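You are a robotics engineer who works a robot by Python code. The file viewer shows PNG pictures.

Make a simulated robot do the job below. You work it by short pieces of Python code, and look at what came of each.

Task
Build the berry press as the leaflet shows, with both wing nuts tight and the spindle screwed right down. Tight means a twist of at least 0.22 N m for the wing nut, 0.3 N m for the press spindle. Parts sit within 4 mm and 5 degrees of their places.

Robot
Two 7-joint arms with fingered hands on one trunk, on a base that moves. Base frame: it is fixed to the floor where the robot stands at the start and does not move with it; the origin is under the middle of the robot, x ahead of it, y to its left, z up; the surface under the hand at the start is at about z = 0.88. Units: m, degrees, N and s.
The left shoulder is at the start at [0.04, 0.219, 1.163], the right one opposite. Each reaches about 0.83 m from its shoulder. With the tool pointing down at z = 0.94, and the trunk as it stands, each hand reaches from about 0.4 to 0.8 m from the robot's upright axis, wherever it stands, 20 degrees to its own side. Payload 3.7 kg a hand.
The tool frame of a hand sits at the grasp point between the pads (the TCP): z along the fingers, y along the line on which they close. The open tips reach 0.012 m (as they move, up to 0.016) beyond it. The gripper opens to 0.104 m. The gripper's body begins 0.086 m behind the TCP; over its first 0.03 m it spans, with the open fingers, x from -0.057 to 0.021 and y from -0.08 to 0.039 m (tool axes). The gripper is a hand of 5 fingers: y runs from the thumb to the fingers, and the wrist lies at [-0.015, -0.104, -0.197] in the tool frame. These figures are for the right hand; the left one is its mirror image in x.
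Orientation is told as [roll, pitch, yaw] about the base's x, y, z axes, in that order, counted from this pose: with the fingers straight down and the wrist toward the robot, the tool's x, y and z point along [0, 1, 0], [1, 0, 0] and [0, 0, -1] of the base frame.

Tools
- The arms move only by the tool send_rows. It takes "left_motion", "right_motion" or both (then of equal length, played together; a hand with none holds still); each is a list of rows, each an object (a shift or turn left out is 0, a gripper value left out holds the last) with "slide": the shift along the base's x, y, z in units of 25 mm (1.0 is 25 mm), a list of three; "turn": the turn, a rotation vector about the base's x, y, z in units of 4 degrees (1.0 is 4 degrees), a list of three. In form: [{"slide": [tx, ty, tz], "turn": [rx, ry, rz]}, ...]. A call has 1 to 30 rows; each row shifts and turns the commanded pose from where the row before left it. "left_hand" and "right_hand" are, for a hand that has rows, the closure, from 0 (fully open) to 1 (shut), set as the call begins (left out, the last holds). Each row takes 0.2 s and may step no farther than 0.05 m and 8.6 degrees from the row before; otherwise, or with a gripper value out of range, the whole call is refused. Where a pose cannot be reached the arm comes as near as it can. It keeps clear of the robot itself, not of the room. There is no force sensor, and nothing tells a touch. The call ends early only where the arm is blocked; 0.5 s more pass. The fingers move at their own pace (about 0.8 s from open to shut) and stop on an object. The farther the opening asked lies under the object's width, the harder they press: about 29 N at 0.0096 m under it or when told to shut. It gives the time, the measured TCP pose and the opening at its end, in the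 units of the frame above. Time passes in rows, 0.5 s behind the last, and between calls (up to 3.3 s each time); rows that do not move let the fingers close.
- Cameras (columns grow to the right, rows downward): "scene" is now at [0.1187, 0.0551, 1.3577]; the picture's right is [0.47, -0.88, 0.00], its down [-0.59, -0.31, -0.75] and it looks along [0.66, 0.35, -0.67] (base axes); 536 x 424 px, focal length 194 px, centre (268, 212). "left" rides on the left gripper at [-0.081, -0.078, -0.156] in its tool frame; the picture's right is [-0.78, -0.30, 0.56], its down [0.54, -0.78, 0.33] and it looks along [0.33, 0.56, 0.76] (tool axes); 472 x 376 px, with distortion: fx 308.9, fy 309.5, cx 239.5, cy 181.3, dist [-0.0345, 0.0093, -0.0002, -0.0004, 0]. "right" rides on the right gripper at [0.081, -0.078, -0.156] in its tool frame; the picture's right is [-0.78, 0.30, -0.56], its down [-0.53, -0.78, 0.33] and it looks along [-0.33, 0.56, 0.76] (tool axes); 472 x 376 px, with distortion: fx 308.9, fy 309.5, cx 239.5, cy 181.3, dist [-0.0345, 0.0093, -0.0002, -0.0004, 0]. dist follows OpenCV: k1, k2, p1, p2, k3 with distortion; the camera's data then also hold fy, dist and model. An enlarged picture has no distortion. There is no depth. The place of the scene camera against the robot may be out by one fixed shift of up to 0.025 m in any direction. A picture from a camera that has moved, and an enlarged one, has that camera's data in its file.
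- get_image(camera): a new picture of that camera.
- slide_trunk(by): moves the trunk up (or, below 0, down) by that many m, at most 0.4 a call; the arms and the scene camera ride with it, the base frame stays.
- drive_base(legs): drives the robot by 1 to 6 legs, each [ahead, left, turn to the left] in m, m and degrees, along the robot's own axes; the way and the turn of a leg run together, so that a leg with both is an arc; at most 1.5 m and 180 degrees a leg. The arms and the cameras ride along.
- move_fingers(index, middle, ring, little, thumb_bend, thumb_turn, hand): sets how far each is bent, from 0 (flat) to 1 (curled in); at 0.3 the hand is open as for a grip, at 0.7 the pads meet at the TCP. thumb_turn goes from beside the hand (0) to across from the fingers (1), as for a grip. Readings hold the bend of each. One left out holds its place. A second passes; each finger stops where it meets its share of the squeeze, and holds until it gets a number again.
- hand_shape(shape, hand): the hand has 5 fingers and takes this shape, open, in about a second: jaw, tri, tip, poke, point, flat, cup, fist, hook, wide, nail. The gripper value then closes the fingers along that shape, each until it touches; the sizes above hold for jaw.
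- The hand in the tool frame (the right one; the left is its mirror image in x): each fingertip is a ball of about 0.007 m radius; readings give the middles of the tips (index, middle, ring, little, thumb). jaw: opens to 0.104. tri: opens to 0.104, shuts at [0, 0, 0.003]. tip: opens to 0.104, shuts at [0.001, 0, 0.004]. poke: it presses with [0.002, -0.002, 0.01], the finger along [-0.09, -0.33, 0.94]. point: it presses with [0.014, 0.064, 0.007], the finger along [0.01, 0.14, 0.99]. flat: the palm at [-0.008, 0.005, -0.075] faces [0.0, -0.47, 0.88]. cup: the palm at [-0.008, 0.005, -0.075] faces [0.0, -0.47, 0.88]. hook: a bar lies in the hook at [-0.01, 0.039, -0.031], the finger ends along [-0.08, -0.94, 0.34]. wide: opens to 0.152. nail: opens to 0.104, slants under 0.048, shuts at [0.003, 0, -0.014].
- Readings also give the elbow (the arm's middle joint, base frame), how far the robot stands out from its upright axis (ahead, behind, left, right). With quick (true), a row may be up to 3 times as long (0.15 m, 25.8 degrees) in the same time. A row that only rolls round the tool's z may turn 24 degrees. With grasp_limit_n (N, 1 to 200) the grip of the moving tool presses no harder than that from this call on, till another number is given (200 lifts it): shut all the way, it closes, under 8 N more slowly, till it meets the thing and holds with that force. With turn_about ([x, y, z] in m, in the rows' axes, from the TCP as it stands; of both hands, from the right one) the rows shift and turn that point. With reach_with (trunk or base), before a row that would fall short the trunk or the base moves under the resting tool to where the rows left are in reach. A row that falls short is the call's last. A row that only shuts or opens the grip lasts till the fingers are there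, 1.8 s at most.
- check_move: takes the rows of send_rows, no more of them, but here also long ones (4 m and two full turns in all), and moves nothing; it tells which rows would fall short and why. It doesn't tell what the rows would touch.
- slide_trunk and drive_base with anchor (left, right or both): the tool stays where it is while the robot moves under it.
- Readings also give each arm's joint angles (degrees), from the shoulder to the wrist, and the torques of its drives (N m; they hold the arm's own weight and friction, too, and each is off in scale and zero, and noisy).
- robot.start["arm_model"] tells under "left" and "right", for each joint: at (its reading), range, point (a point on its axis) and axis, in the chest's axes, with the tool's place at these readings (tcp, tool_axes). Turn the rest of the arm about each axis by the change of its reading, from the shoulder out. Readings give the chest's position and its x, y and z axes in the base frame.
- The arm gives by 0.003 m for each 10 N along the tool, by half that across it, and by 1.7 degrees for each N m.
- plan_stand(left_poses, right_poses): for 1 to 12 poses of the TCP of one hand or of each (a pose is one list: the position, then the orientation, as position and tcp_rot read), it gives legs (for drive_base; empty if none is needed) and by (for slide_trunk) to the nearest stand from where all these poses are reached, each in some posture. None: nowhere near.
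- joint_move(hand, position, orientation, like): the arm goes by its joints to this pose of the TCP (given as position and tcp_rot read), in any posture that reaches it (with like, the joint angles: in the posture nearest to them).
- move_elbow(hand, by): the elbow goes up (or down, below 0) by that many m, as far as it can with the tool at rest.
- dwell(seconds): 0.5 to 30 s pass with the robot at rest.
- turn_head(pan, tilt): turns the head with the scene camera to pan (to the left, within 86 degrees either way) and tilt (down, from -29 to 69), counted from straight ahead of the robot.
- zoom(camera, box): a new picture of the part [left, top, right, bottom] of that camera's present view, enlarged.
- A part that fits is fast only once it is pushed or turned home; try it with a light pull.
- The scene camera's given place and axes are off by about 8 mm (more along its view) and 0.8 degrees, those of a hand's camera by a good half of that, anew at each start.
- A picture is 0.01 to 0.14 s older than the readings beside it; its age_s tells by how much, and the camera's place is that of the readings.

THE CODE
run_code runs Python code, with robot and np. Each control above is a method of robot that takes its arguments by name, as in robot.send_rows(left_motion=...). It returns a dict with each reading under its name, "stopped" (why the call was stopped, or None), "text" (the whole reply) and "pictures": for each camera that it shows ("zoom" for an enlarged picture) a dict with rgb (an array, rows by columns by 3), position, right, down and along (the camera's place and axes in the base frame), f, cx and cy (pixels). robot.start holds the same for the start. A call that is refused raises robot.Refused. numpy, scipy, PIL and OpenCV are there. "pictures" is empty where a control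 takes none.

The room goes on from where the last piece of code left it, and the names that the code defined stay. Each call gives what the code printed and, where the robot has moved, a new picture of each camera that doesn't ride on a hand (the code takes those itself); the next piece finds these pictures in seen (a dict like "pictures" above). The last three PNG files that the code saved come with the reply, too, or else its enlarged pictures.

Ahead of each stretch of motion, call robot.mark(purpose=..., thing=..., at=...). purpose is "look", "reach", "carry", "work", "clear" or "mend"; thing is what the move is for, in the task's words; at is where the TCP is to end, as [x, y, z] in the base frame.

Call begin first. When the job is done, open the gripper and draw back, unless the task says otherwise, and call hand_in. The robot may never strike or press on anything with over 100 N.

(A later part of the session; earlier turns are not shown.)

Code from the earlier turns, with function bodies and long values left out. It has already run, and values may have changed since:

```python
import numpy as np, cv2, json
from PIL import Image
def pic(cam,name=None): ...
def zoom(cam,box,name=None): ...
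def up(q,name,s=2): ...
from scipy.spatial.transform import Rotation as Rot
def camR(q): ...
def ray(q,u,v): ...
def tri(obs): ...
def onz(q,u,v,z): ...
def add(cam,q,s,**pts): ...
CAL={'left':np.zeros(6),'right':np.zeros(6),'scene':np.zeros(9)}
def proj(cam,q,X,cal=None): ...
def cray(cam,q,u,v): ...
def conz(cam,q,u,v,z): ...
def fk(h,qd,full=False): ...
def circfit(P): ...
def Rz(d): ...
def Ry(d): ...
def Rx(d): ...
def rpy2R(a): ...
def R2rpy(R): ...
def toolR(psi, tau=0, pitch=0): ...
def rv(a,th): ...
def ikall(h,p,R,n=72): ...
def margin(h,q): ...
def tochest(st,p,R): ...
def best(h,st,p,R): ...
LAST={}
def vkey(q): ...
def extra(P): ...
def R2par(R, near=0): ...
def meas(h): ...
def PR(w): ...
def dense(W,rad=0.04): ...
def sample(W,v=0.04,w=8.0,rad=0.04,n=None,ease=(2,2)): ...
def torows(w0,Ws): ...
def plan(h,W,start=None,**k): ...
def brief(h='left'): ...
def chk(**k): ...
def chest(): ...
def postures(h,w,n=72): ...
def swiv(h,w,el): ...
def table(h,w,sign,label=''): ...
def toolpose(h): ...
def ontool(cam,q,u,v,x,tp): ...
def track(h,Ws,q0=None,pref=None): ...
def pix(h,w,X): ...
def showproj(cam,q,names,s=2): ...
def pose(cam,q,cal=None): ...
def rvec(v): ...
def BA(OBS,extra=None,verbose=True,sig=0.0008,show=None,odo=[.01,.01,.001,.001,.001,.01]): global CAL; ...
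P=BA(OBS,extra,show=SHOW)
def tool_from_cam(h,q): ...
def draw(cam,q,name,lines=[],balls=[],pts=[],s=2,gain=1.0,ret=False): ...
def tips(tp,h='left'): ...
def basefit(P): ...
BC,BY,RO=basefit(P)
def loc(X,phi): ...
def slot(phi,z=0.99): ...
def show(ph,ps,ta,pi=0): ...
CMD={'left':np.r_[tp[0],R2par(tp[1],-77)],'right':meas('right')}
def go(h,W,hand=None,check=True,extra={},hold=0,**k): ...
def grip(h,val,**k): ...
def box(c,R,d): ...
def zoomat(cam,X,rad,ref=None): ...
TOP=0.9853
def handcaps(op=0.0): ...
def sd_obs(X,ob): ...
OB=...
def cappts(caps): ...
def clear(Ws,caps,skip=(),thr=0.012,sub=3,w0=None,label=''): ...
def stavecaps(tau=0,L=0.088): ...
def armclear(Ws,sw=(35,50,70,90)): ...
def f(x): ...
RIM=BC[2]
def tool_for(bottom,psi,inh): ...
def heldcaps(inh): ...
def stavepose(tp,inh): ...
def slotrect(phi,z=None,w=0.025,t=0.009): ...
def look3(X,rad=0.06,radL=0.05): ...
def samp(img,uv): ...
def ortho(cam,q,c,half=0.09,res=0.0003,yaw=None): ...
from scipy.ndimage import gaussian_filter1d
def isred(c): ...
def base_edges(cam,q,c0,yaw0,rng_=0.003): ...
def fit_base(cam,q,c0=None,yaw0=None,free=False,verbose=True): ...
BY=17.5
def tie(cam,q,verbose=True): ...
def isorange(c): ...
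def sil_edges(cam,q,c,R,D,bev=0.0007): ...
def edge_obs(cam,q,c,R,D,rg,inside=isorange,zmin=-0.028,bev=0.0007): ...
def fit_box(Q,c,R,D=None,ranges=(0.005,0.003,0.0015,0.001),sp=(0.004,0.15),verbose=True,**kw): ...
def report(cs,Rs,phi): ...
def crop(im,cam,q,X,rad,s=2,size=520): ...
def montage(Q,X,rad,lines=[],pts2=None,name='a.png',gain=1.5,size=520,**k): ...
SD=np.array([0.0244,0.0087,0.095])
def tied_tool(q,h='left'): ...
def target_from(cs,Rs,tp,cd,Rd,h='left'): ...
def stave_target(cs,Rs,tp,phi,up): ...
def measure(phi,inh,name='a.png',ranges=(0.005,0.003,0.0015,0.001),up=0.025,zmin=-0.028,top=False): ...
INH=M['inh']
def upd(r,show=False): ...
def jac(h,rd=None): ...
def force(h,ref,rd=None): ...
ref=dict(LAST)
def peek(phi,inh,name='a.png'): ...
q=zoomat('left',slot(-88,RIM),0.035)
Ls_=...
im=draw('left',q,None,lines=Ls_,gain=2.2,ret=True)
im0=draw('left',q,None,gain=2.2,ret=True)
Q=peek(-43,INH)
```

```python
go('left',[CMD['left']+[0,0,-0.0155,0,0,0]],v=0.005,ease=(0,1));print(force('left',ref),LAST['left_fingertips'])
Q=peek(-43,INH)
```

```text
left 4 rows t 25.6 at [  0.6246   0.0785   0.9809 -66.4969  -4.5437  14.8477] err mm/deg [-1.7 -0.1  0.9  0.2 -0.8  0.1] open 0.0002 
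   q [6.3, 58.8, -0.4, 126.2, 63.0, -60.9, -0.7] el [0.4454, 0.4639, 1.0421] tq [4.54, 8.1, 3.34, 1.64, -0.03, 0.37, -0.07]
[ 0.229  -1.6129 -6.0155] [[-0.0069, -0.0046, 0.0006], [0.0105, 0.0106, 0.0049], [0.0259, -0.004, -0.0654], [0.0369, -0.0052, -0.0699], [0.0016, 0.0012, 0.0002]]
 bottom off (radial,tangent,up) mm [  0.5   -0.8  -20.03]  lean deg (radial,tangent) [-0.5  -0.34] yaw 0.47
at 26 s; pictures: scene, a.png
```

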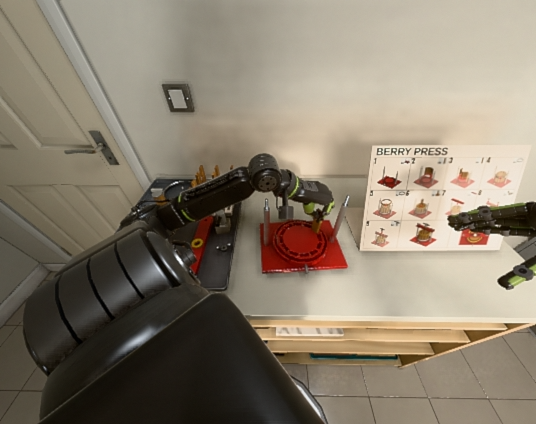

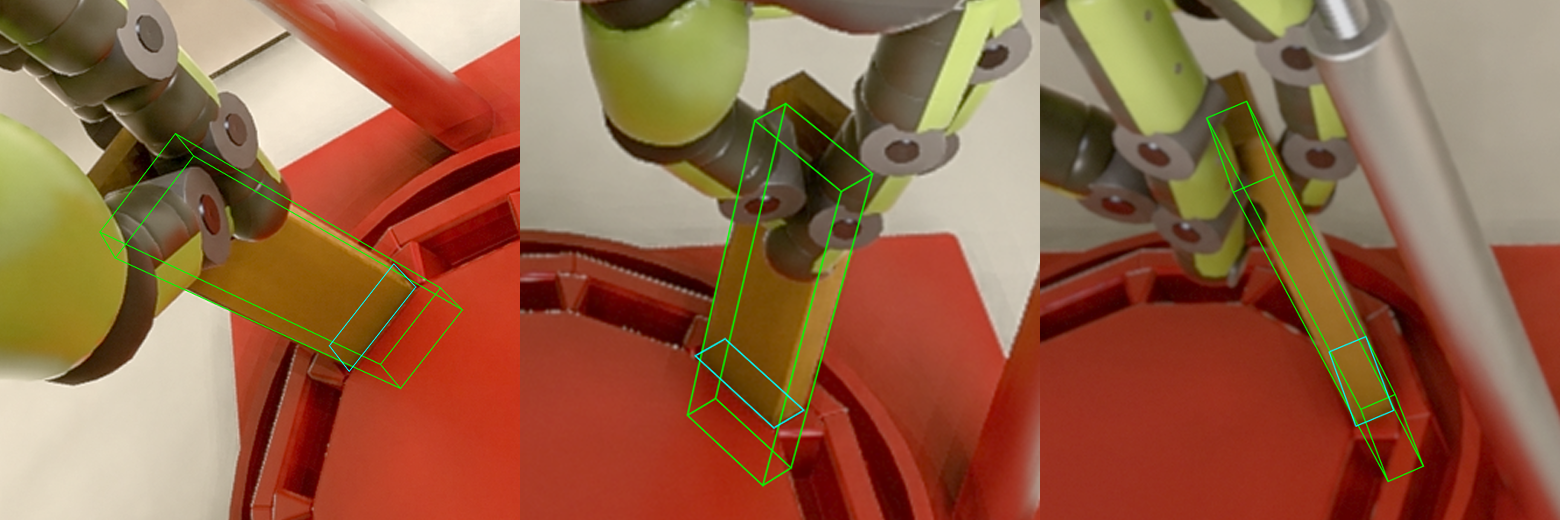

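```python
w=CMD['left'].copy();clear(w,handcaps(0.008),thr=0.02)
robot.mark(purpose='clear',thing='stave',at=[0.627,0.085,1.04])
grip('left',0.81)
go('left',[w+[0,0.001,0.035,0,0,0],np.r_[0.635,0.11,1.05,-72,-2,6]],v=0.02,rad=0.015,ease=(1,1))
def placed(phi): OB[f'S{phi}']=('box',slot(phi,RIM-0.014+0.0475),toolR(phi+BY-17),SD)
placed(-43)
Q=look3(slot(-43,0.96),0.07,0.07)
for c in Q: tie(c,Q[c],verbose=False)
montage(Q,slot(-43,RIM+0.04),0.06,lines=box(*OB['S-43'][1:]))
```

```text
near (mm,row,part): {'postR': (12.7, 0.0, 0.0), 'rodL': (9.7, 0.0, 17.0), 'rodR': (16.7, 0.0, 0.0)}
t 27.1 open 0.0191 tips [[-0.0092, 0.0158, 0.0043], [0.0088, 0.0174, 0.0038], [0.025, -0.006, -0.0557], [0.0359, -0.0091, -0.0633], [-0.0003, -0.0164, 0.0031]] err [ 0.2 -0.1 -1.7  0.  -0.6 -0.2]
left 6 rows t 28.9 at [  0.6329   0.1112   1.0486 -72.0532  -2.3873   5.9051] err mm/deg [-2.1  1.2 -1.4 -0.1 -0.4 -0.1] open 0.0195 
   q [24.6, 66.8, -3.8, 119.7, 82.4, -76.3, -5.2] el [0.485, 0.4614, 1.0964] tq [8.24, 9.48, 5.43, 1.93, 0.1, 0.7, 0.11]
at 29 s; pictures: scene, a.png
```

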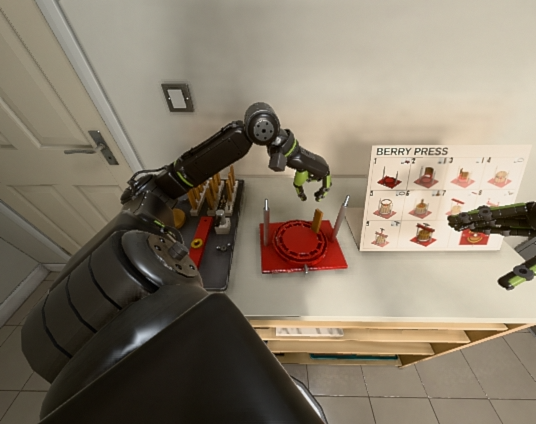

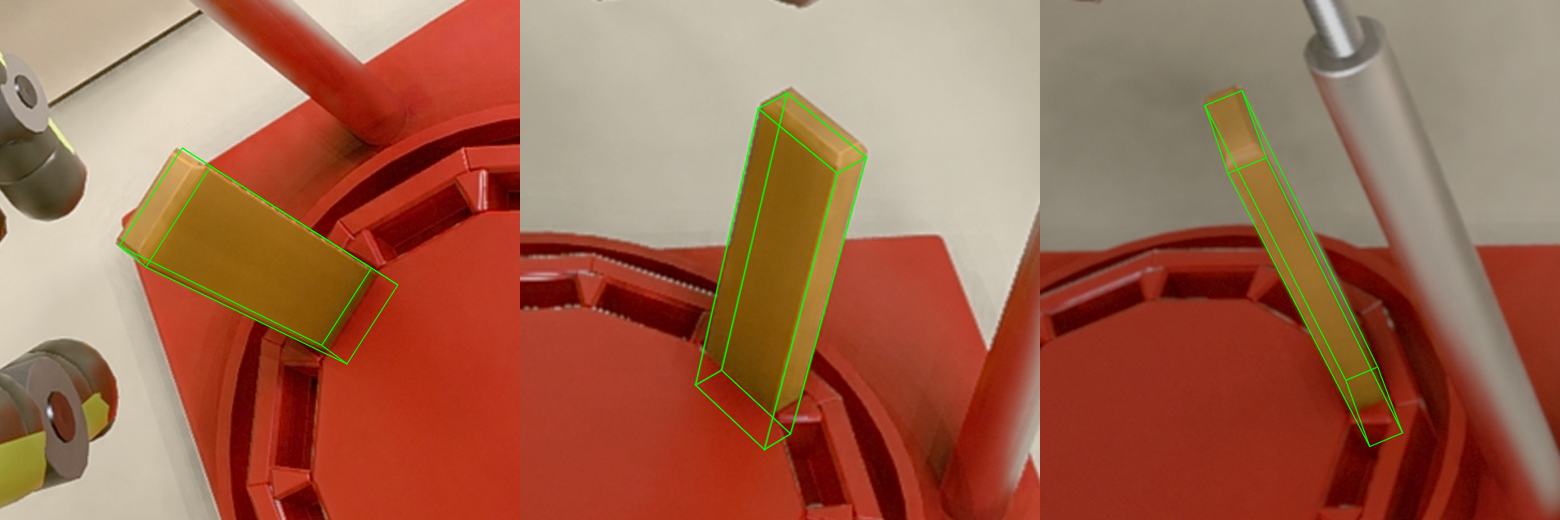

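```python
SD=np.array([0.0244,0.0087,0.096])
def placed(phi): OB[f'S{phi}']=('box',slot(phi,1.002-0.048),toolR(phi+BY-17),SD)
placed(-43)
OFF=np.array([0.0008,0.0,0.0015])   # commanded minus reached, from the first pick
robot.mark(purpose='reach',thing='stave',at=[float(x) for x in P['C1'][:2]]+[0.976])
W=[np.r_[P['C1'][:2],1.03,-77,0,0]]
rows,Ws=plan('left',W,start=CMD['left'],v=0.045);clear(Ws,handcaps(0.008),w0=CMD['left'],thr=0.02)
go('left',W,v=0.045)
upd(robot.hand_shape(shape='tip',hand='left'));print(LAST['left_fingertips'],LAST['left_bend'],LAST['left_opening'])
go('left',[np.r_[P['C1'][:2],1.02,-77,0,0]],hand=0.72,v=0.003,ease=(0,0));print(LAST['left_fingertips'],LAST['left_bend'],LAST['left_opening'])
q=zoom('left',[150,130,340,320]);tp=tool_from_cam('left',q);print(tp[0])
draw('left',q,'a.png',lines=box(P['C1']-[0,0,0.04],Rz(13),[0.024,0.0087,0.08]),balls=tips(tp),gain=1.4)
q=zoomat('scene',tp[0]+[0,0,0.02],0.10);draw('scene',q,'b.png',balls=tips(tp),gain=1.4);S7=q;tp7=tp
```

```text
near (mm,row,part): {}
left 9 rows t 31.7 at [  0.7311   0.3961   1.0284 -77.0005  -0.3     -0.1   ] err mm/deg [-1.6 -0.5 -1.6 -0.  -0.3 -0.1] open 0.0195 
   q [-0.5, 72.8, 33.6, 72.0, 96.3, -98.7, -62.0] el [0.449, 0.507, 1.115] tq [5.52, 16.47, 4.74, 3.03, 0.75, 0.41, 0.08]
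[[-0.0009, 0.0587, 0.0021], [0.0096, -0.0048, -0.0446], [0.0243, -0.0077, -0.0563], [0.0355, -0.0075, -0.0609], [0.0002, -0.059, 0.0028]] [0.3, 0.91, 0.95, 0.96, 0.34, 0.97] 0.0987
left 4 rows t 33.9 at [  0.7314   0.3952   1.0192 -77.0005  -0.3     -0.1   ] err mm/deg [-1.3 -1.4 -0.8 -0.  -0.3 -0.1] open 0.0314 
   q [-0.9, 71.8, 33.7, 72.1, 95.6, -98.2, -62.7] el [0.4456, 0.5049, 1.1129] tq [5.1, 16.24, 4.96, 2.73, 0.69, 0.36, 0.04]
[[0.0005, 0.0232, 0.0042], [0.009, -0.0041, -0.0473], [0.0243, -0.0077, -0.0563], [0.0355, -0.0075, -0.0609], [0.0003, -0.0242, 0.0026]] [0.57, 0.93, 0.95, 0.96, 0.59, 1.0] 0.0314
[0.7318 0.3948 1.02  ]
at 34 s; pictures: scene, a.png, b.png
```

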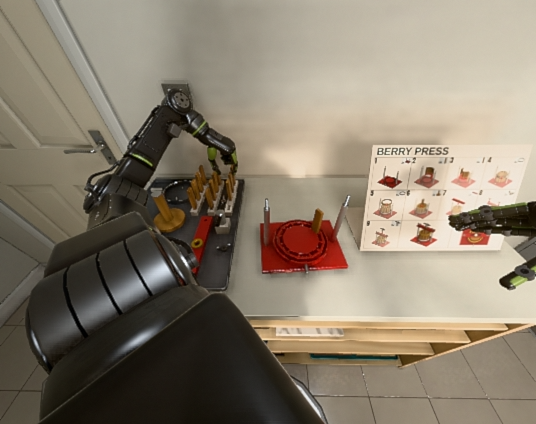

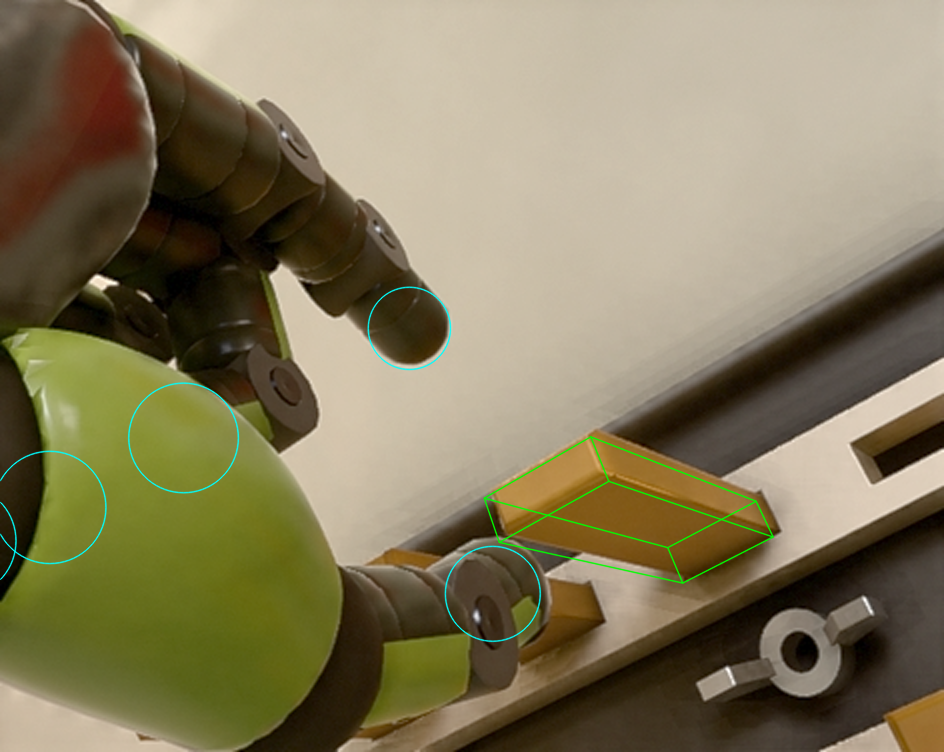

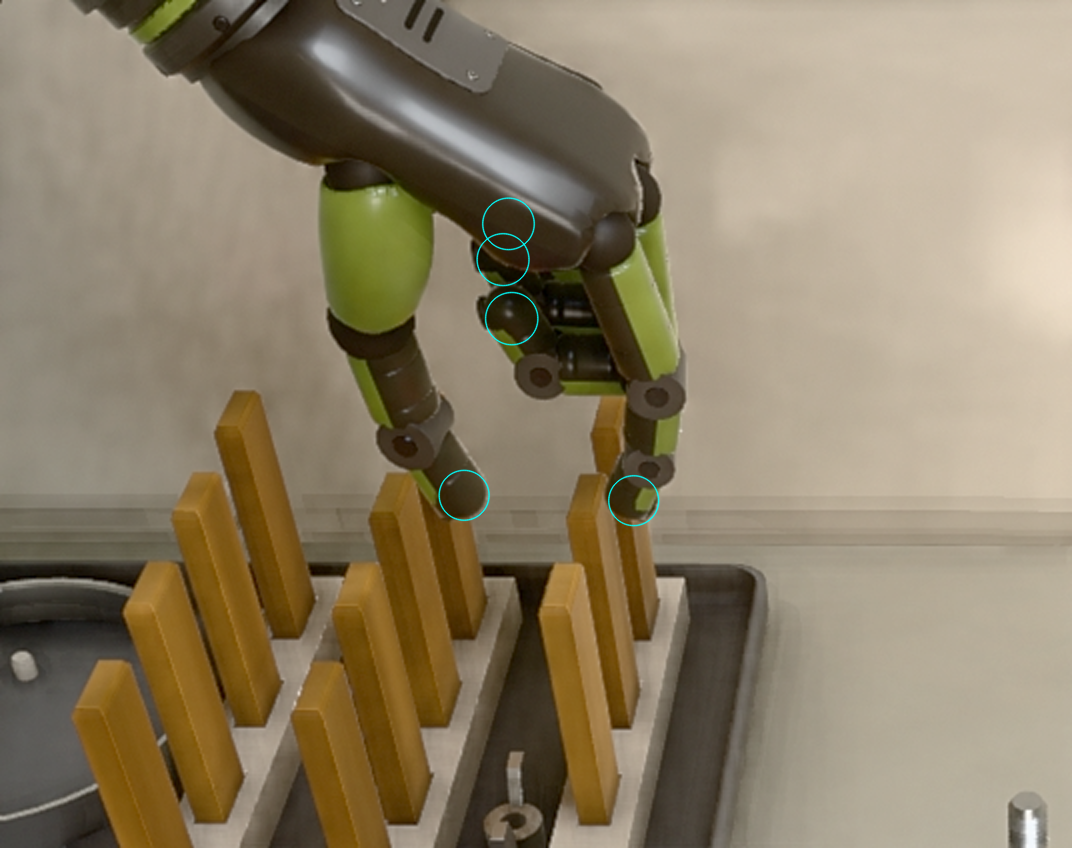

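```python
for n,uv,x in [('midPIPo',(684,352),.010),('midprox',(668,240),.010),('midDIP',(538,377),.001),('midlow',(590,394),.004),('idxPIP',(657,397),-.013),('idxPIPo',(685,397),-.006)]:
    print(n,ontool('scene',S7,uv[0]/2,uv[1]/2,x,tp7))
go('left',[np.r_[P['C1'][:2],TOP-0.009,-77,0,0]],v=0.022,ease=(1,2))
grip('left',1.0,grasp_limit_n=14)
q=zoom('left',[190,170,360,320]);tp=tool_from_cam('left',q);print(tp[0])
im0=draw('left',q,None,lines=box(P['C1']-[0,0,0.04],Rz(13),[0.024,0.0087,0.08]),balls=tips(tp),gain=1.4,ret=True)
del OB['C1']
robot.mark(purpose='carry',thing='stave',at=[float(x) for x in slot(77,0.993)])
go('left',[CMD['left']+[0,0,0.03,0,0,0]],v=0.014,ease=(1,1));print(LAST['left_fingertips'])
INH0=(np.array([0,-0.001,-0.0095+0.048]),np.eye(3))
q=zoom('left',[190,170,360,320]);tp=tool_from_cam('left',q)
im1=draw('left',q,None,lines=box(*stavepose(tp,INH0),SD),balls=tips(tp),gain=1.4,ret=True)
Image.fromarray(np.hstack([im0,im1])).save('a.png')
```

```text
midPIPo [ 0.01    0.0408 -0.037 ]
midprox [ 0.01    0.0403 -0.0696]
midDIP [ 0.001   0.0023 -0.0345]
midlow [ 0.004   0.0149 -0.0276]
idxPIP [-0.013   0.0366 -0.037 ]
idxPIPo [-0.006   0.0426 -0.0328]
left 4 rows t 35.1 at [  0.7299   0.396    0.9747 -77.0005  -0.3     -0.1   ] err mm/deg [-2.8 -0.6 -1.6 -0.  -0.3 -0.1] open 0.0295 
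   q [-4.0, 68.0, 33.2, 72.0, 93.8, -94.5, -66.1] el [0.4368, 0.5034, 1.0935] tq [5.0, 15.38, 5.14, 2.9, 0.76, 0.3, 0.06]
t 36.8 open 0.002 tips [[-0.002, 0.0057, 0.0037], [0.0075, -0.0035, -0.0525], [0.0251, -0.0074, -0.0604], [0.0358, -0.0079, -0.0665], [0.0002, -0.0118, 0.0034]] err [-2.6 -0.8 -1.2  0.1 -0.3 -0.1]
[0.7302 0.3944 0.9756]
left 4 rows t 38.0 at [  0.7313   0.396    1.0048 -77.0005  -0.3     -0.1   ] err mm/deg [-1.4 -0.6 -1.5 -0.  -0.3 -0.1] open 0.0011 
   q [-2.4, 70.6, 33.9, 72.1, 95.1, -96.9, -63.9] el [0.4388, 0.5046, 1.1042] tq [5.11, 16.09, 5.34, 2.85, 0.78, 0.32, 0.08]
[[-0.002, 0.0057, 0.0037], [0.0082, -0.0015, -0.0576], [0.0246, -0.0041, -0.0654], [0.0359, -0.0056, -0.0696], [0.0002, -0.0118, 0.0034]]
at 38 s; pictures: scene, a.png
```

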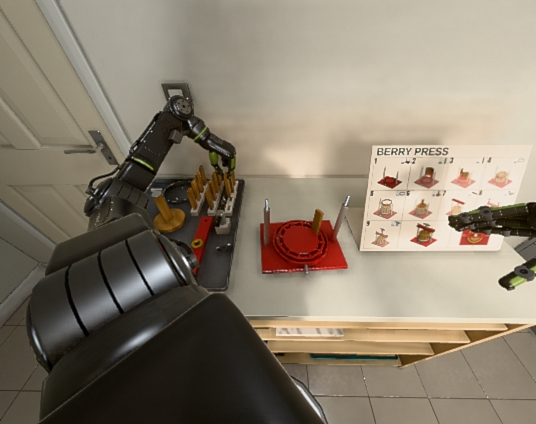

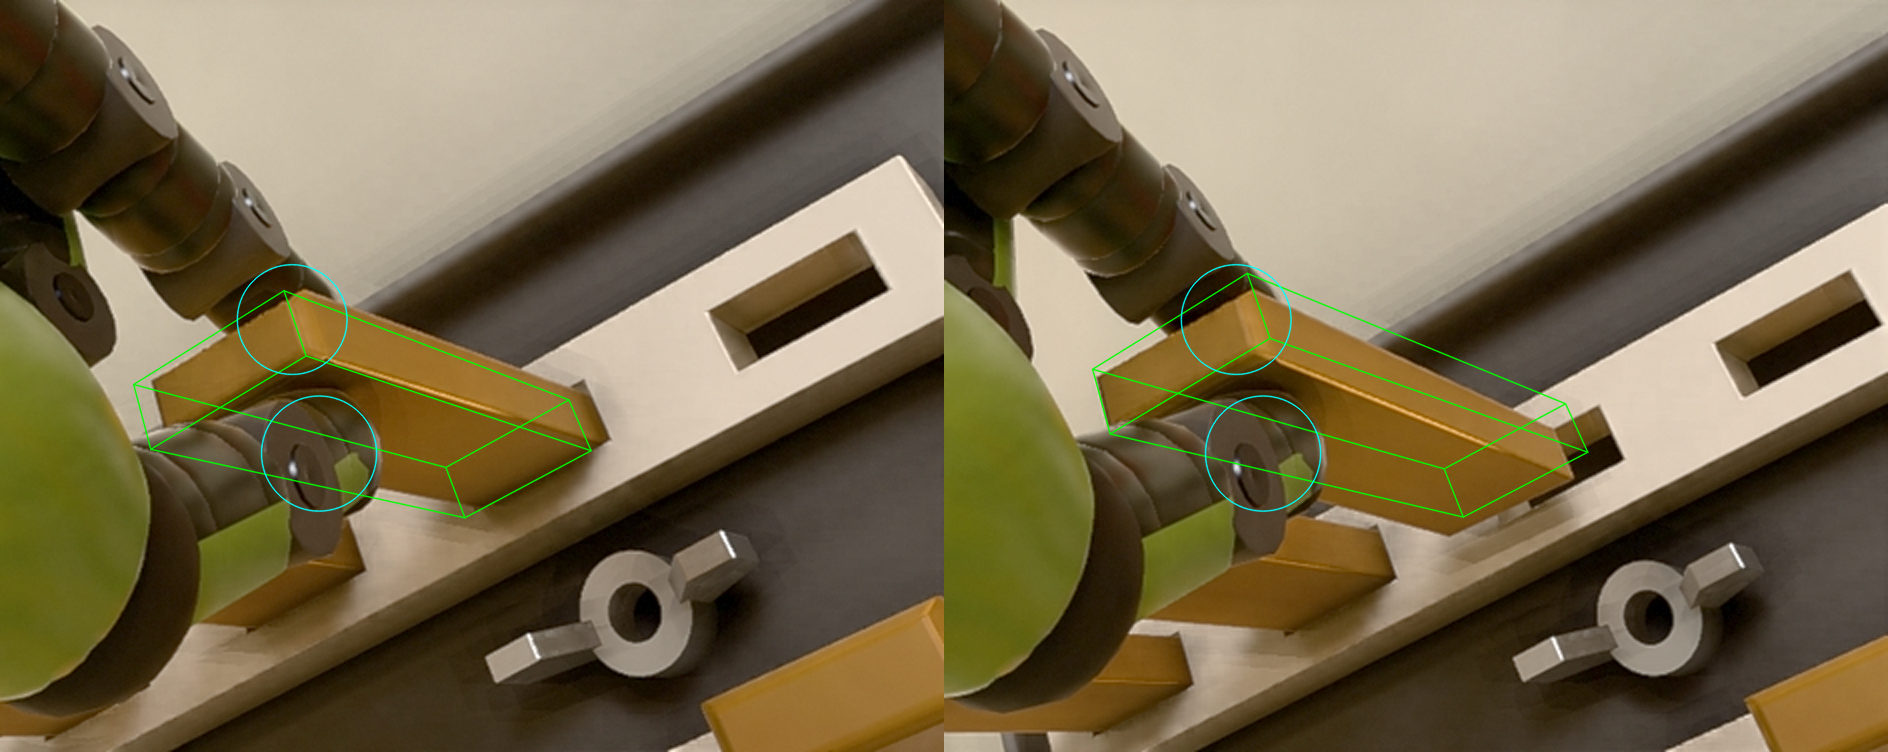

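```python
def edge_obs(cam,q,c,R,D,rg,inside=isorange,zmin=-0.028,bev=0.0007):
    X,N,ax=sil_edges(cam,q,c,R,D,bev);k=X[:,2]>zmin;X,N,ax=X[k],N[k],ax[k]
    img=q['rgb'].astype(float);d=np.arange(-rg-.0012,rg+.00121,0.0001)
    Y=c+(X[:,None]+d[None,:,None]*N[:,None])@R.T
    C=samp(img,proj(cam,q,Y.reshape(-1,3))).reshape(len(X),len(d),3);out=[]
    for i in range(len(X)):
        if not np.isfinite(C[i]).all(): continue
        g=np.linalg.norm(gaussian_filter1d(C[i],2.5,axis=0,order=1),axis=1);bestj=None;bs=0
        for j in range(12,len(d)-12):
            if g[j]>=g[j-1] and g[j]>g[j+1] and g[j]>2.0:
                ci,co=C[i,j-10:j-6].mean(0),C[i,j+7:j+11].mean(0)
                if not inside(ci) or inside(co): continue
                if not (isred(co) or (co.min()>70 and co[2]>0.6*co[0]) or (X[i,2]>0.0 and co[2]>0.7*co[0] and co[2]>0.8*co[1])): continue
                sc=g[j]*np.exp(-(d[j]/rg)**2)
                if sc>bs: bs,bestj=sc,j
        if bestj is not None:
            j=bestj;ci,co=C[i,j-10:j-6].mean(0),C[i,j+7:j+11].mean(0)
            u=(C[i,j-8:j+9]-ci)@(co-ci)/((co-ci)@(co-ci));dd=d[j]+(0.5-np.clip(u,0,1).mean())*17*0.0001
            out.append((X[i],N[i],ax[i],proj(cam,q,c+R@(X[i]+dd*N[i]))[0]))
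    return out
def fit_inhand(q,inh):
    tp=tool_from_cam('left',q);cs,Rs=stavepose(tp,inh)
    cs,Rs,pts=fit_box({'left':q},cs,Rs,ranges=(0.006,0.004,0.002,0.001),sp=(0.001,0.03))
    inh=(tp[1].T@(cs-tp[0]),tp[1].T@Rs);print(' in hand',np.round(inh[0]*1000,1),np.round(np.degrees(Rot.from_matrix(inh[1]).as_rotvec()),1));return inh,cs,Rs,pts
INH,cs,Rs,pts=fit_inhand(q,(np.array([0.001,-0.003,0.0385]),np.eye(3)))
draw('left',q,'b.png',lines=box(cs,Rs,SD),gain=1.4)
def handcaps(op=0.0):
    o=op
    return [((-.011,.026,-.078),(-.006,.023+.55*o,-.035),.009),((-.006,.023+.55*o,-.035),(-.004,.015+.8*o,-.012),.0085),((-.004,.015+.8*o,-.012),(-.002,.008+o,.004),.0075),
     ((.010,.032,-.082),(.009,.032,-.036),.009),((.009,.032,-.036),(.009,.003,-.034),.009),((.009,.003,-.034),(.009,-.003,-.05),.008),
     ((.029,.027,-.085),(.027,.022,-.040),.009),((.027,.022,-.040),(.026,-.003,-.041),.009),((.047,.02,-.088),(.042,.017,-.046),.009),((.042,.017,-.046),(.039,-.004,-.045),.009),
     ((0,-.029,-.088),(0,-.030-.2*o,-.062),.016),((0,-.034-.3*o,-.047),(0,-.022-.75*o,-.017),.0105),((0,-.022-.75*o,-.017),(0,-.012-o,.004),.008),
     ((-.005,.018,-.095),(.04,.012,-.10),.02),((-.003,-.02,-.112),(.038,-.02,-.115),.022),((0,-.045,-.125),(.03,-.045,-.125),.028),
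     ((.015,-.06,-.14),(.015,-.075,-.16),.04),((.015,-.104,-.197),(.015,-.104,-.197),.058),((-.02,-.08,-.17),(-.085,-.085,-.168),.012),((-.086,-.086,-.168),(-.086,-.086,-.168),.032)]
w0=CMD['left'].copy();w1=tool_for(slot(77,RIM+0.008),-103+0.5,INH)+[0.0015,0,0.0015,0,0,0];print(w1)
W=[np.r_[0.72,0.36,1.02,-79,0,0],np.r_[0.66,0.23,1.03,-95,0,0],w1]
rows,Ws=plan('left',W,start=w0,rad=0.06);clear(Ws,handcaps(),w0=w0,thr=0.02);clear(Ws,heldcaps(INH),w0=w0,thr=0.02)
go('left',W,rad=0.06);print(LAST['left_fingertips'])
M=measure(77,INH)
```

```text
fit {'l0': (5, 0.0), 'l1': (2, -0.11), 'l2': (49, -0.01)} mad 0.07
 in hand [ 1.5 -3.3 38.3] [0.2 2.3 0.8]
[   0.6099    0.1725    1.0142 -101.7191    2.3194    0.2234]
 near (mm,row,part): {}
 near (mm,row,part): {'dish': (10.0, 9.0, 0.0), 'rackC': (15.2, 0.0, 0.0)}
left 9 rows t 40.2 at [   0.6075    0.1713    1.0138 -101.8969    1.8      -0.1   ] err mm/deg [-2.4 -1.2 -0.4 -0.2 -0.5 -0.3] open 0.0011 
   q [17.6, 69.0, 0.3, 108.9, 103.5, -88.3, -42.3] el [0.4703, 0.4777, 1.1009] tq [7.0, 10.27, 6.0, 1.33, 0.68, 0.6, -0.02]
[[-0.002, 0.0057, 0.0037], [0.0082, -0.0015, -0.0576], [0.0246, -0.0041, -0.0654], [0.0359, -0.0056, -0.0696], [0.0002, -0.0118, 0.0034]]
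 base left [-2.12 -0.13] 17.76 n 10 mad 0.08 sd [0.2 0.2] 
 base scene [0.03 0.21] 17.59 n 48 mad 0.22 sd [0.14 0.12] 
 base right [-1.22 -1.31] 17.33 n 42 mad 0.23 sd [0.14 0.16] 
 fit {'l0': (11, 0.0), 'l1': (4, -0.04), 'l2': (63, 0.39), 'r0': (11, 0.08), 'r1': (4, -0.47), 'r2': (71, -0.01), 's0': (11, -0.03), 's1': (4, -0.35), 's2': (66, 0.17)} mad 0.21
 bottom off (radial,tangent,up) mm [ 0.52 -3.15  8.9 ]  lean deg (radial,tangent) [-0.83  0.36] yaw -1.38
 in hand [ 2.2 -3.1 39.1] [0.9 2.2 2. ] top z 1.0233
at 40 s; pictures: scene, b.png, a.png
```

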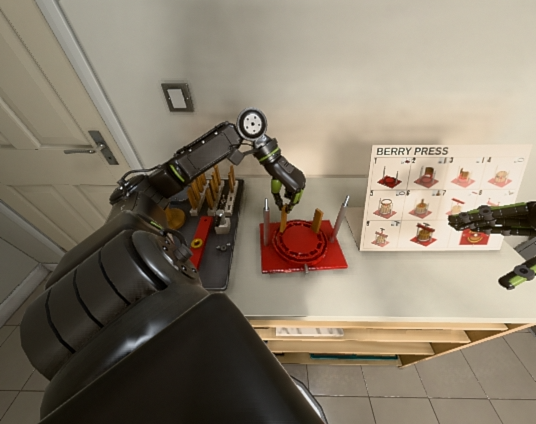

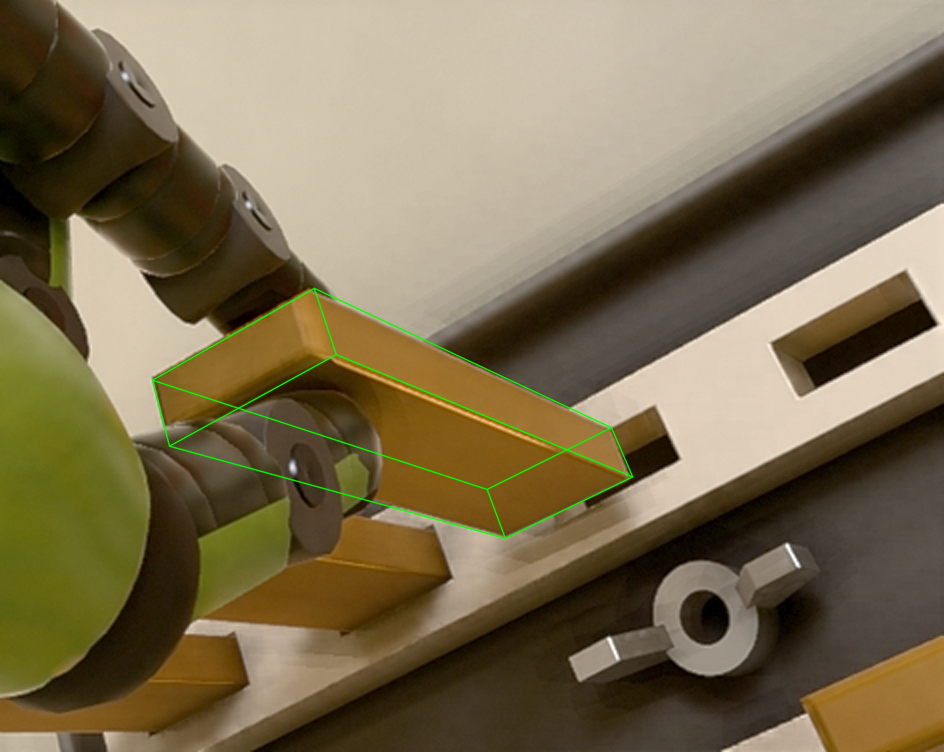

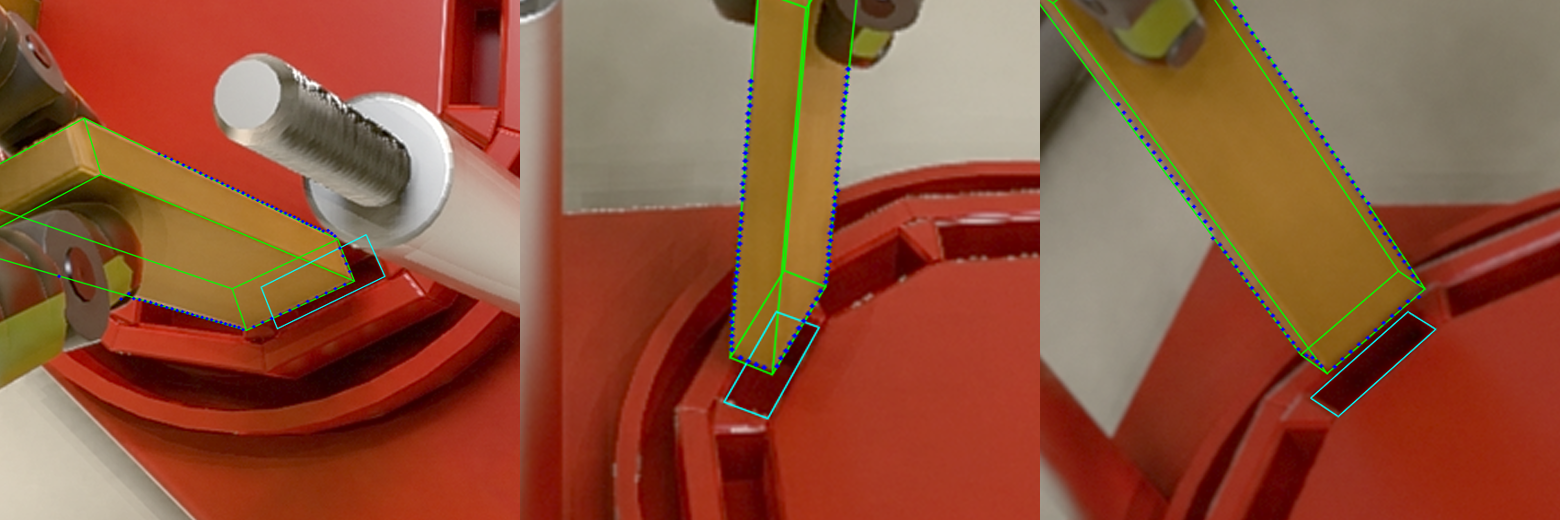

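```python
INH=M['inh'];w=stave_target(M['cs'],M['Rs'],M['tp'],77,0.003);print(np.round(w-CMD['left'],4))
go('left',[w,w-[0,0,0.007,0,0,0]],v=0.004,w=3,ease=(0,0),rad=0.002);ref=dict(LAST)
Q=peek(77,INH)
```

```text
[-0.0023  0.0013 -0.0058  1.3497  0.3685  0.8297]
left 4 rows t 41.3 at [   0.6064    0.1722    1.0003 -100.4241    2.2999    0.6005] err mm/deg [-1.2 -1.5 -1.1 -0.1 -0.4 -0.5] open 0.0017 
   q [12.2, 68.6, 3.3, 109.5, 102.8, -85.9, -42.4] el [0.4662, 0.4833, 1.0951] tq [6.67, 10.67, 5.96, 1.76, 0.58, 0.56, 0.05]
 bottom off (radial,tangent,up) mm [ 0.54  0.1  -5.03]  lean deg (radial,tangent) [-0.07 -0.11] yaw 0.15
at 41 s; pictures: scene, a.png
```

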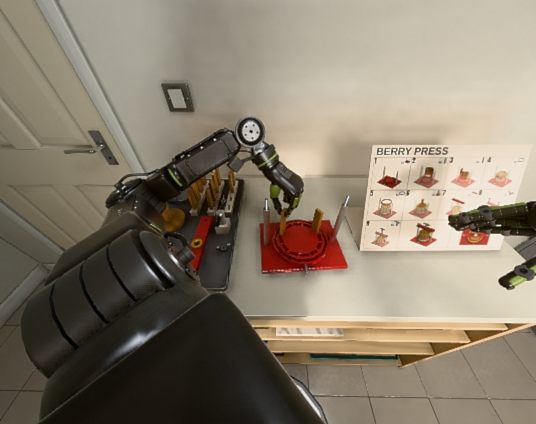

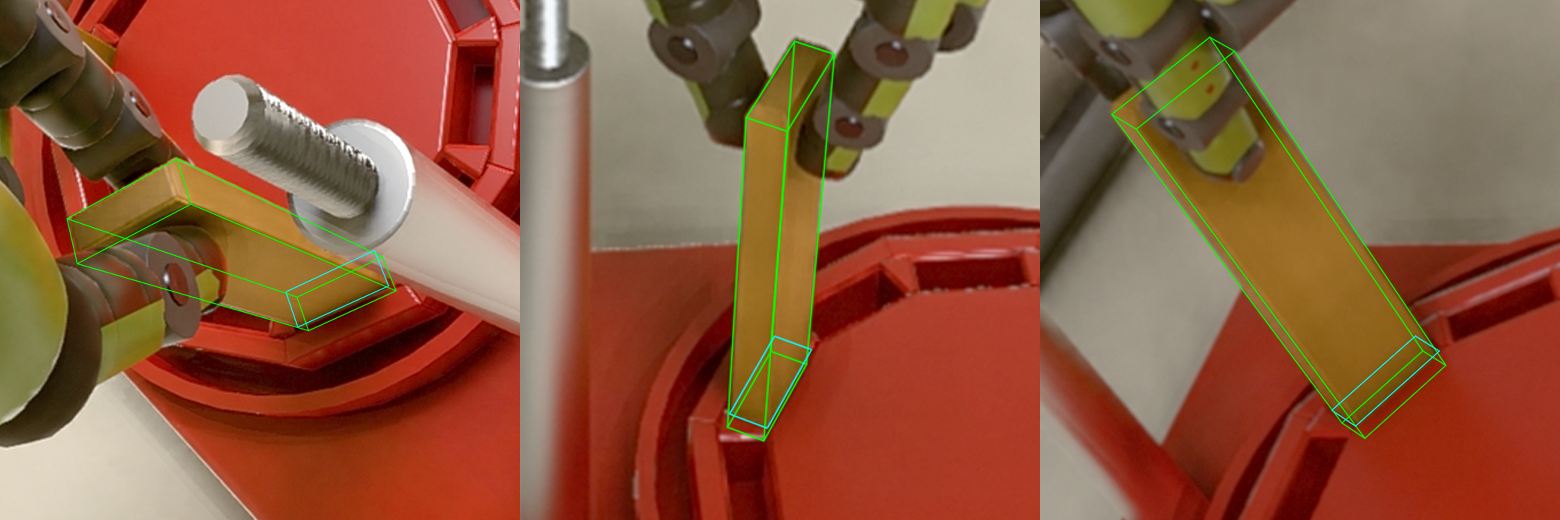

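```python
robot.mark(purpose='work',thing='stave',at=[0.608,0.173,0.992])
w=CMD['left'].copy()
go('left',[w-[0,0,0.0145,0,0,0]],v=0.005,ease=(0,1));print(force('left',ref),LAST['left_fingertips'][0],LAST['left_fingertips'][4])
Q=peek(77,INH,'a.png')
```

```text
left 4 rows t 42.4 at [   0.6054    0.1728    0.9891 -100.333     2.0997    0.9006] err mm/deg [-2.2 -0.9  2.2  0.  -0.6 -0.2] open 0.0018 
   q [10.5, 67.9, 3.6, 109.4, 101.9, -84.9, -43.6] el [0.458, 0.4772, 1.0906] tq [4.47, 9.74, 3.15, 0.87, 0.02, 0.07, -0.06]
[-0.2944 -0.3795 -8.0188] [-0.002, 0.0057, 0.0037] [-0.0007, -0.0119, 0.0027]
 bottom off (radial,tangent,up) mm [ -0.38   0.17 -14.7 ]  lean deg (radial,tangent) [0.17 0.05] yaw 0.04
at 42 s; pictures: scene, a.png
```

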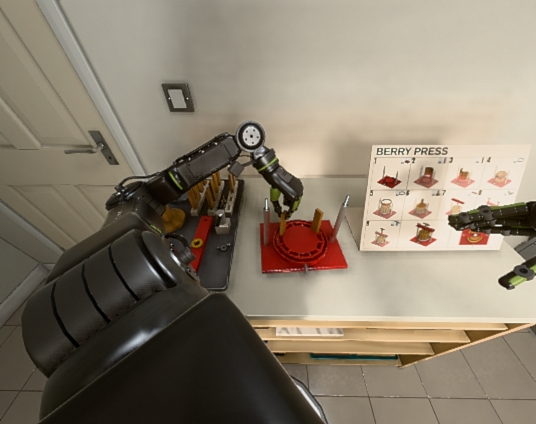

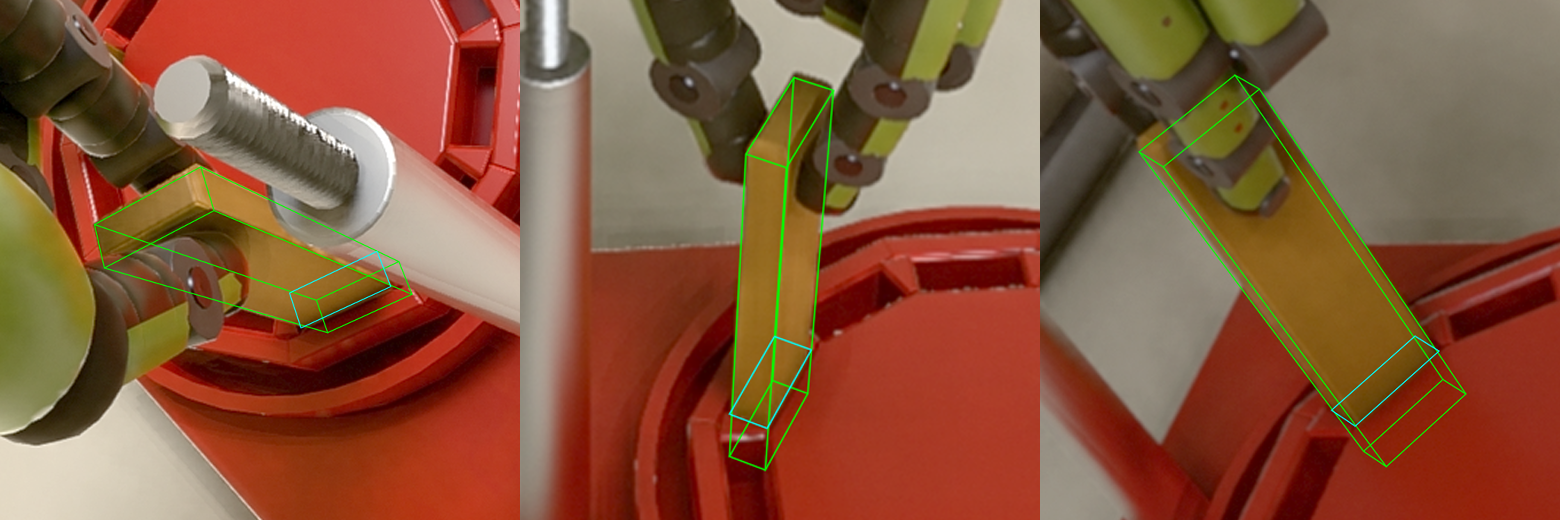

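```python
go('left',[CMD['left']-[0,0,0.006,0,0,0]],v=0.004,ease=(0,0));print(force('left',ref),LAST['left_fingertips'][0],LAST['left_fingertips'][4])
Q=peek(77,INH,'a.png')
cs,Rs=stavepose(tied_tool(Q['left']),INH);zb=(cs+Rs[:,2]*SD[2]/2)[2]-RIM
err=meas('left')[2]-CMD['left'][2]+0.0011
go('left',[CMD['left']+[0,0,err+0.0055,0,0,0]],v=0.005,ease=(0,0));print(force('left',ref),LAST['left_fingertips'][0],LAST['left_fingertips'][4])
Q=peek(77,INH,'b.png')
```

```text
left 2 rows t 43.2 at [   0.6064    0.1729    0.9824 -100.3361    2.2997    0.9007] err mm/deg [-1.2 -0.8  1.5  0.  -0.4 -0.2] open 0.0023 
   q [9.3, 67.5, 3.7, 109.2, 101.4, -84.4, -44.3] el [0.46, 0.4829, 1.0821] tq [5.74, 10.49, 5.09, 1.87, 0.47, 0.36, 0.03]
[-0.5552 -0.0942 -2.3991] [-0.0019, 0.0047, 0.0042] [-0.0036, -0.0104, 0.0018]
 bottom off (radial,tangent,up) mm [ -0.12  -0.91 -24.25]  lean deg (radial,tangent) [ 0.08 -0.13] yaw -0.04
left 2 rows t 43.8 at [   0.6059    0.1724    0.9865 -100.4335    2.3998    0.8007] err mm/deg [-1.7 -1.3 -2.5 -0.1 -0.3 -0.3] open 0.0018 
   q [10.4, 67.8, 3.5, 109.3, 101.9, -84.9, -43.7] el [0.4606, 0.4815, 1.0875] tq [7.26, 11.45, 5.77, 1.89, 0.58, 0.43, 0.06]
[-0.1846  0.9204  0.7481] [-0.0017, 0.0048, 0.0041] [-0.0027, -0.0088, 0.0022]
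 bottom off (radial,tangent,up) mm [  0.11  -0.32 -17.46]  lean deg (radial,tangent) [ 0.07 -0.12] yaw 0.02
at 44 s; pictures: scene, a.png, b.png
```

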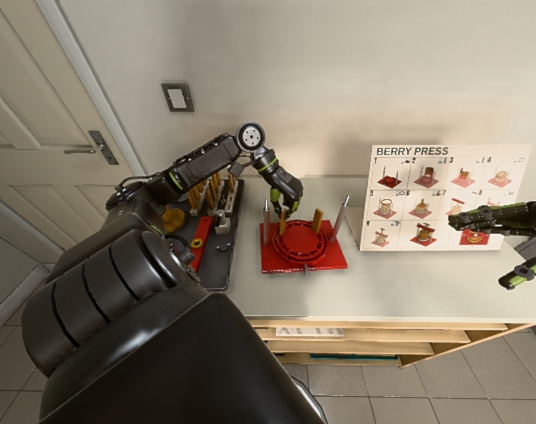

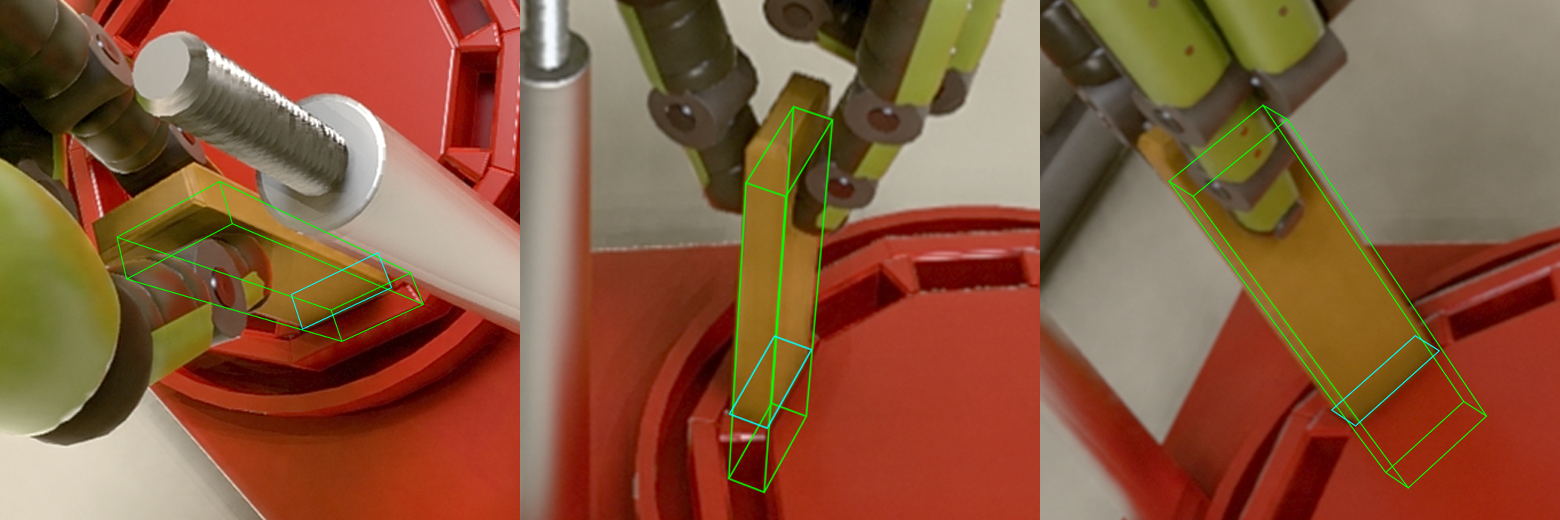

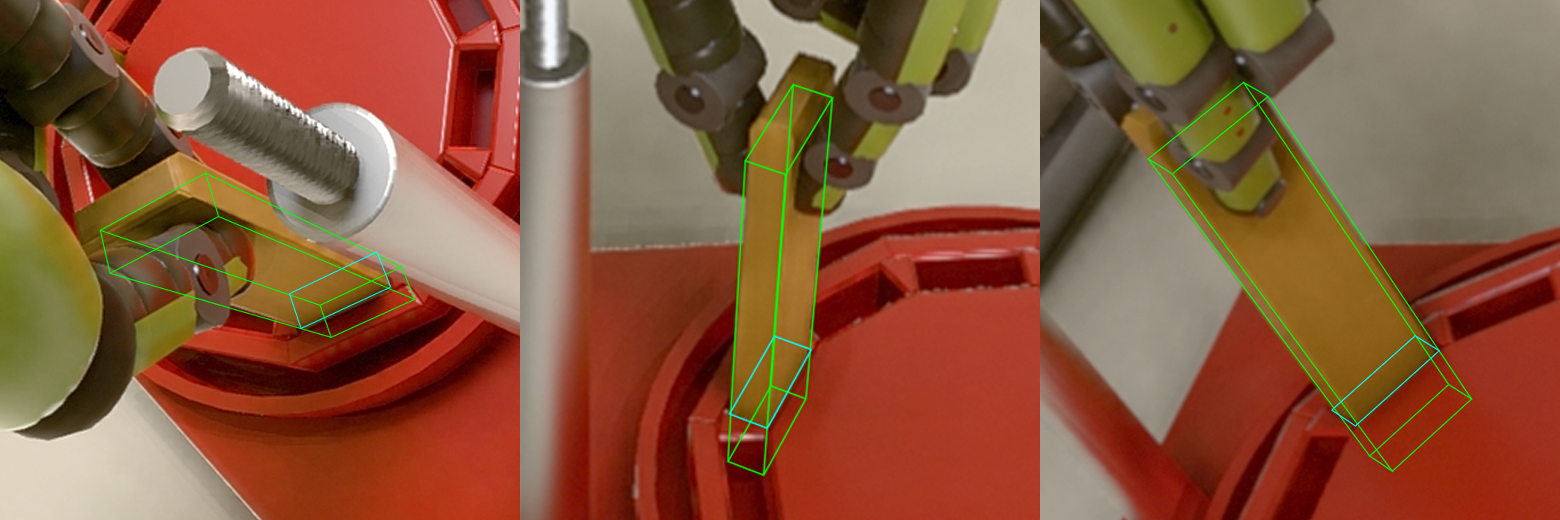

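```python
go('left',[CMD['left']-[0,0,0.0055,0,0,0]],v=0.004,ease=(0,0));print(force('left',ref))
placed(77)
robot.mark(purpose='clear',thing='stave',at=[0.62,0.2,1.04])
grip('left',0.76)
w0=CMD['left'].copy()
go('left',[w0+[0,0,0.04,0,0,0]],v=0.025,ease=(1,0))
Q={c:zoomat(c,BC+[0,0,0.04],0.09) for c in ('scene','right')}
for c in Q: tie(c,Q[c])
montage(Q,BC+[0,0,0.04],0.085,lines=box(*OB['S-43'][1:])+box(*OB['S77'][1:]),size=700)
for ta in (15,22,28):
    w=np.r_[slot(-73,0.9925)+0.003*Rz(-73)[:,0]*1,-72.5,ta,0];print(ta);clear(w,handcaps(0.004),thr=0.012)
    w=np.r_[P['B0'][:2],0.976,-77,ta,0];clear(w,handcaps(0.011),thr=0.012,skip=['B0']);table('left',w,-1)
    w=np.r_[slot(107,0.9925)-0.003*Rz(107)[:,0],-72.5,ta,0];clear(w,handcaps(0.004),thr=0.012);table('left',w,-1)
```

```text
left 2 rows t 44.8 at [   0.6055    0.1734    0.9831 -100.4335    2.3998    0.8007] err mm/deg [-2.1 -0.3 -0.4 -0.1 -0.3 -0.3] open 0.0018 
   q [9.5, 67.5, 3.7, 109.3, 101.4, -84.5, -44.2] el [0.4561, 0.4821, 1.0862] tq [6.94, 11.66, 6.3, 2.09, 0.7, 0.57, -0.02]
[-0.0201  0.5583  1.5986]
t 46.5 open 0.0267 tips [[-0.0001, 0.0208, 0.0041], [0.0084, -0.0038, -0.0485], [0.0254, -0.0057, -0.0569], [0.0376, -0.0085, -0.0618], [0.0001, -0.0192, 0.0024]] err [-2.2 -0.1 -0.3 -0.1 -0.3 -0.2]
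left 3 rows t 47.5 at [   0.6057    0.1727    1.0232 -100.4377    2.3997    0.9008] err mm/deg [-1.9 -1.  -0.3 -0.1 -0.3 -0.2] open 0.0267 
   q [16.2, 69.8, 2.6, 109.6, 104.8, -87.9, -40.4] el [0.4683, 0.4781, 1.104] tq [7.53, 10.93, 5.24, 1.35, 0.63, 0.5, 0.05]
 base scene [-0.05  0.26] 17.6 n 44 mad 0.23 sd [0.14 0.12] 
 base right [ 0.   -1.61] 17.34 n 38 mad 0.18 sd [0.16 0.18] 
15
 near (mm,row,part): {'postR': (-2.0, 0.0, 0.0), 'rodR': (2.0, 0.0, 0.0), 'S-43': (10.5, 0.0, 12.0)}
 near (mm,row,part): {}
                 .   .   .   0   8  16   6   .   .   .   .   0  13 |   .   .   .   .   4  11  23  25  12   .   .   0  13
 near (mm,row,part): {'postL': (-2.4, 0.0, 11.0), 'rodL': (1.6, 0.0, 11.0)}
                 .   .   6  20  27  27   8   .   .   .   .   .   . |   .   .   .   .   .   .  27  27  23   .   4   1   .
22
 near (mm,row,part): {'postR': (-0.4, 0.0, 0.0), 'rodR': (3.6, 0.0, 0.0), 'S-43': (9.7, 0.0, 11.0)}
 near (mm,row,part): {'B1': (8.8, 0.0, 9.0)}
                 .   .   .   .   3   9  15   .   .   .   .   .   5 |   .   .   .   .   .   .   .  20  11   .   .   .  11
 near (mm,row,part): {'postL': (1.2, 0.0, 11.0), 'rodL': (5.2, 0.0, 11.0), 'S77': (9.0, 0.0, 7.0)}
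                 .   .   5  18  31  32  29   .   .   .   .   .   . |   .   .   .   .   .   .  12  32  15   .   2   4   .
28
 near (mm,row,part): {'postR': (1.6, 0.0, 0.0), 'rodR': (5.6, 0.0, 0.0), 'S-43': (8.1, 0.0, 4.0)}
 near (mm,row,part): {'B1': (3.0, 0.0, 9.0)}
                 .   .   .   .   .   4   8  12   .   .   .   .   . |   .   .   .   .   .   .   .   .  10   .   .   .   9
 near (mm,row,part): {'postL': (3.1, 0.0, 11.0), 'rodL': (7.1, 0.0, 11.0), 'S77': (5.0, 0.0, 7.0)}
                 .   .   5  18  30  36  36   .   .   .   .   .   . |   .   .   .   .   .   .   .  26   9   .   2   5   .
at 48 s; pictures: scene, a.png
```

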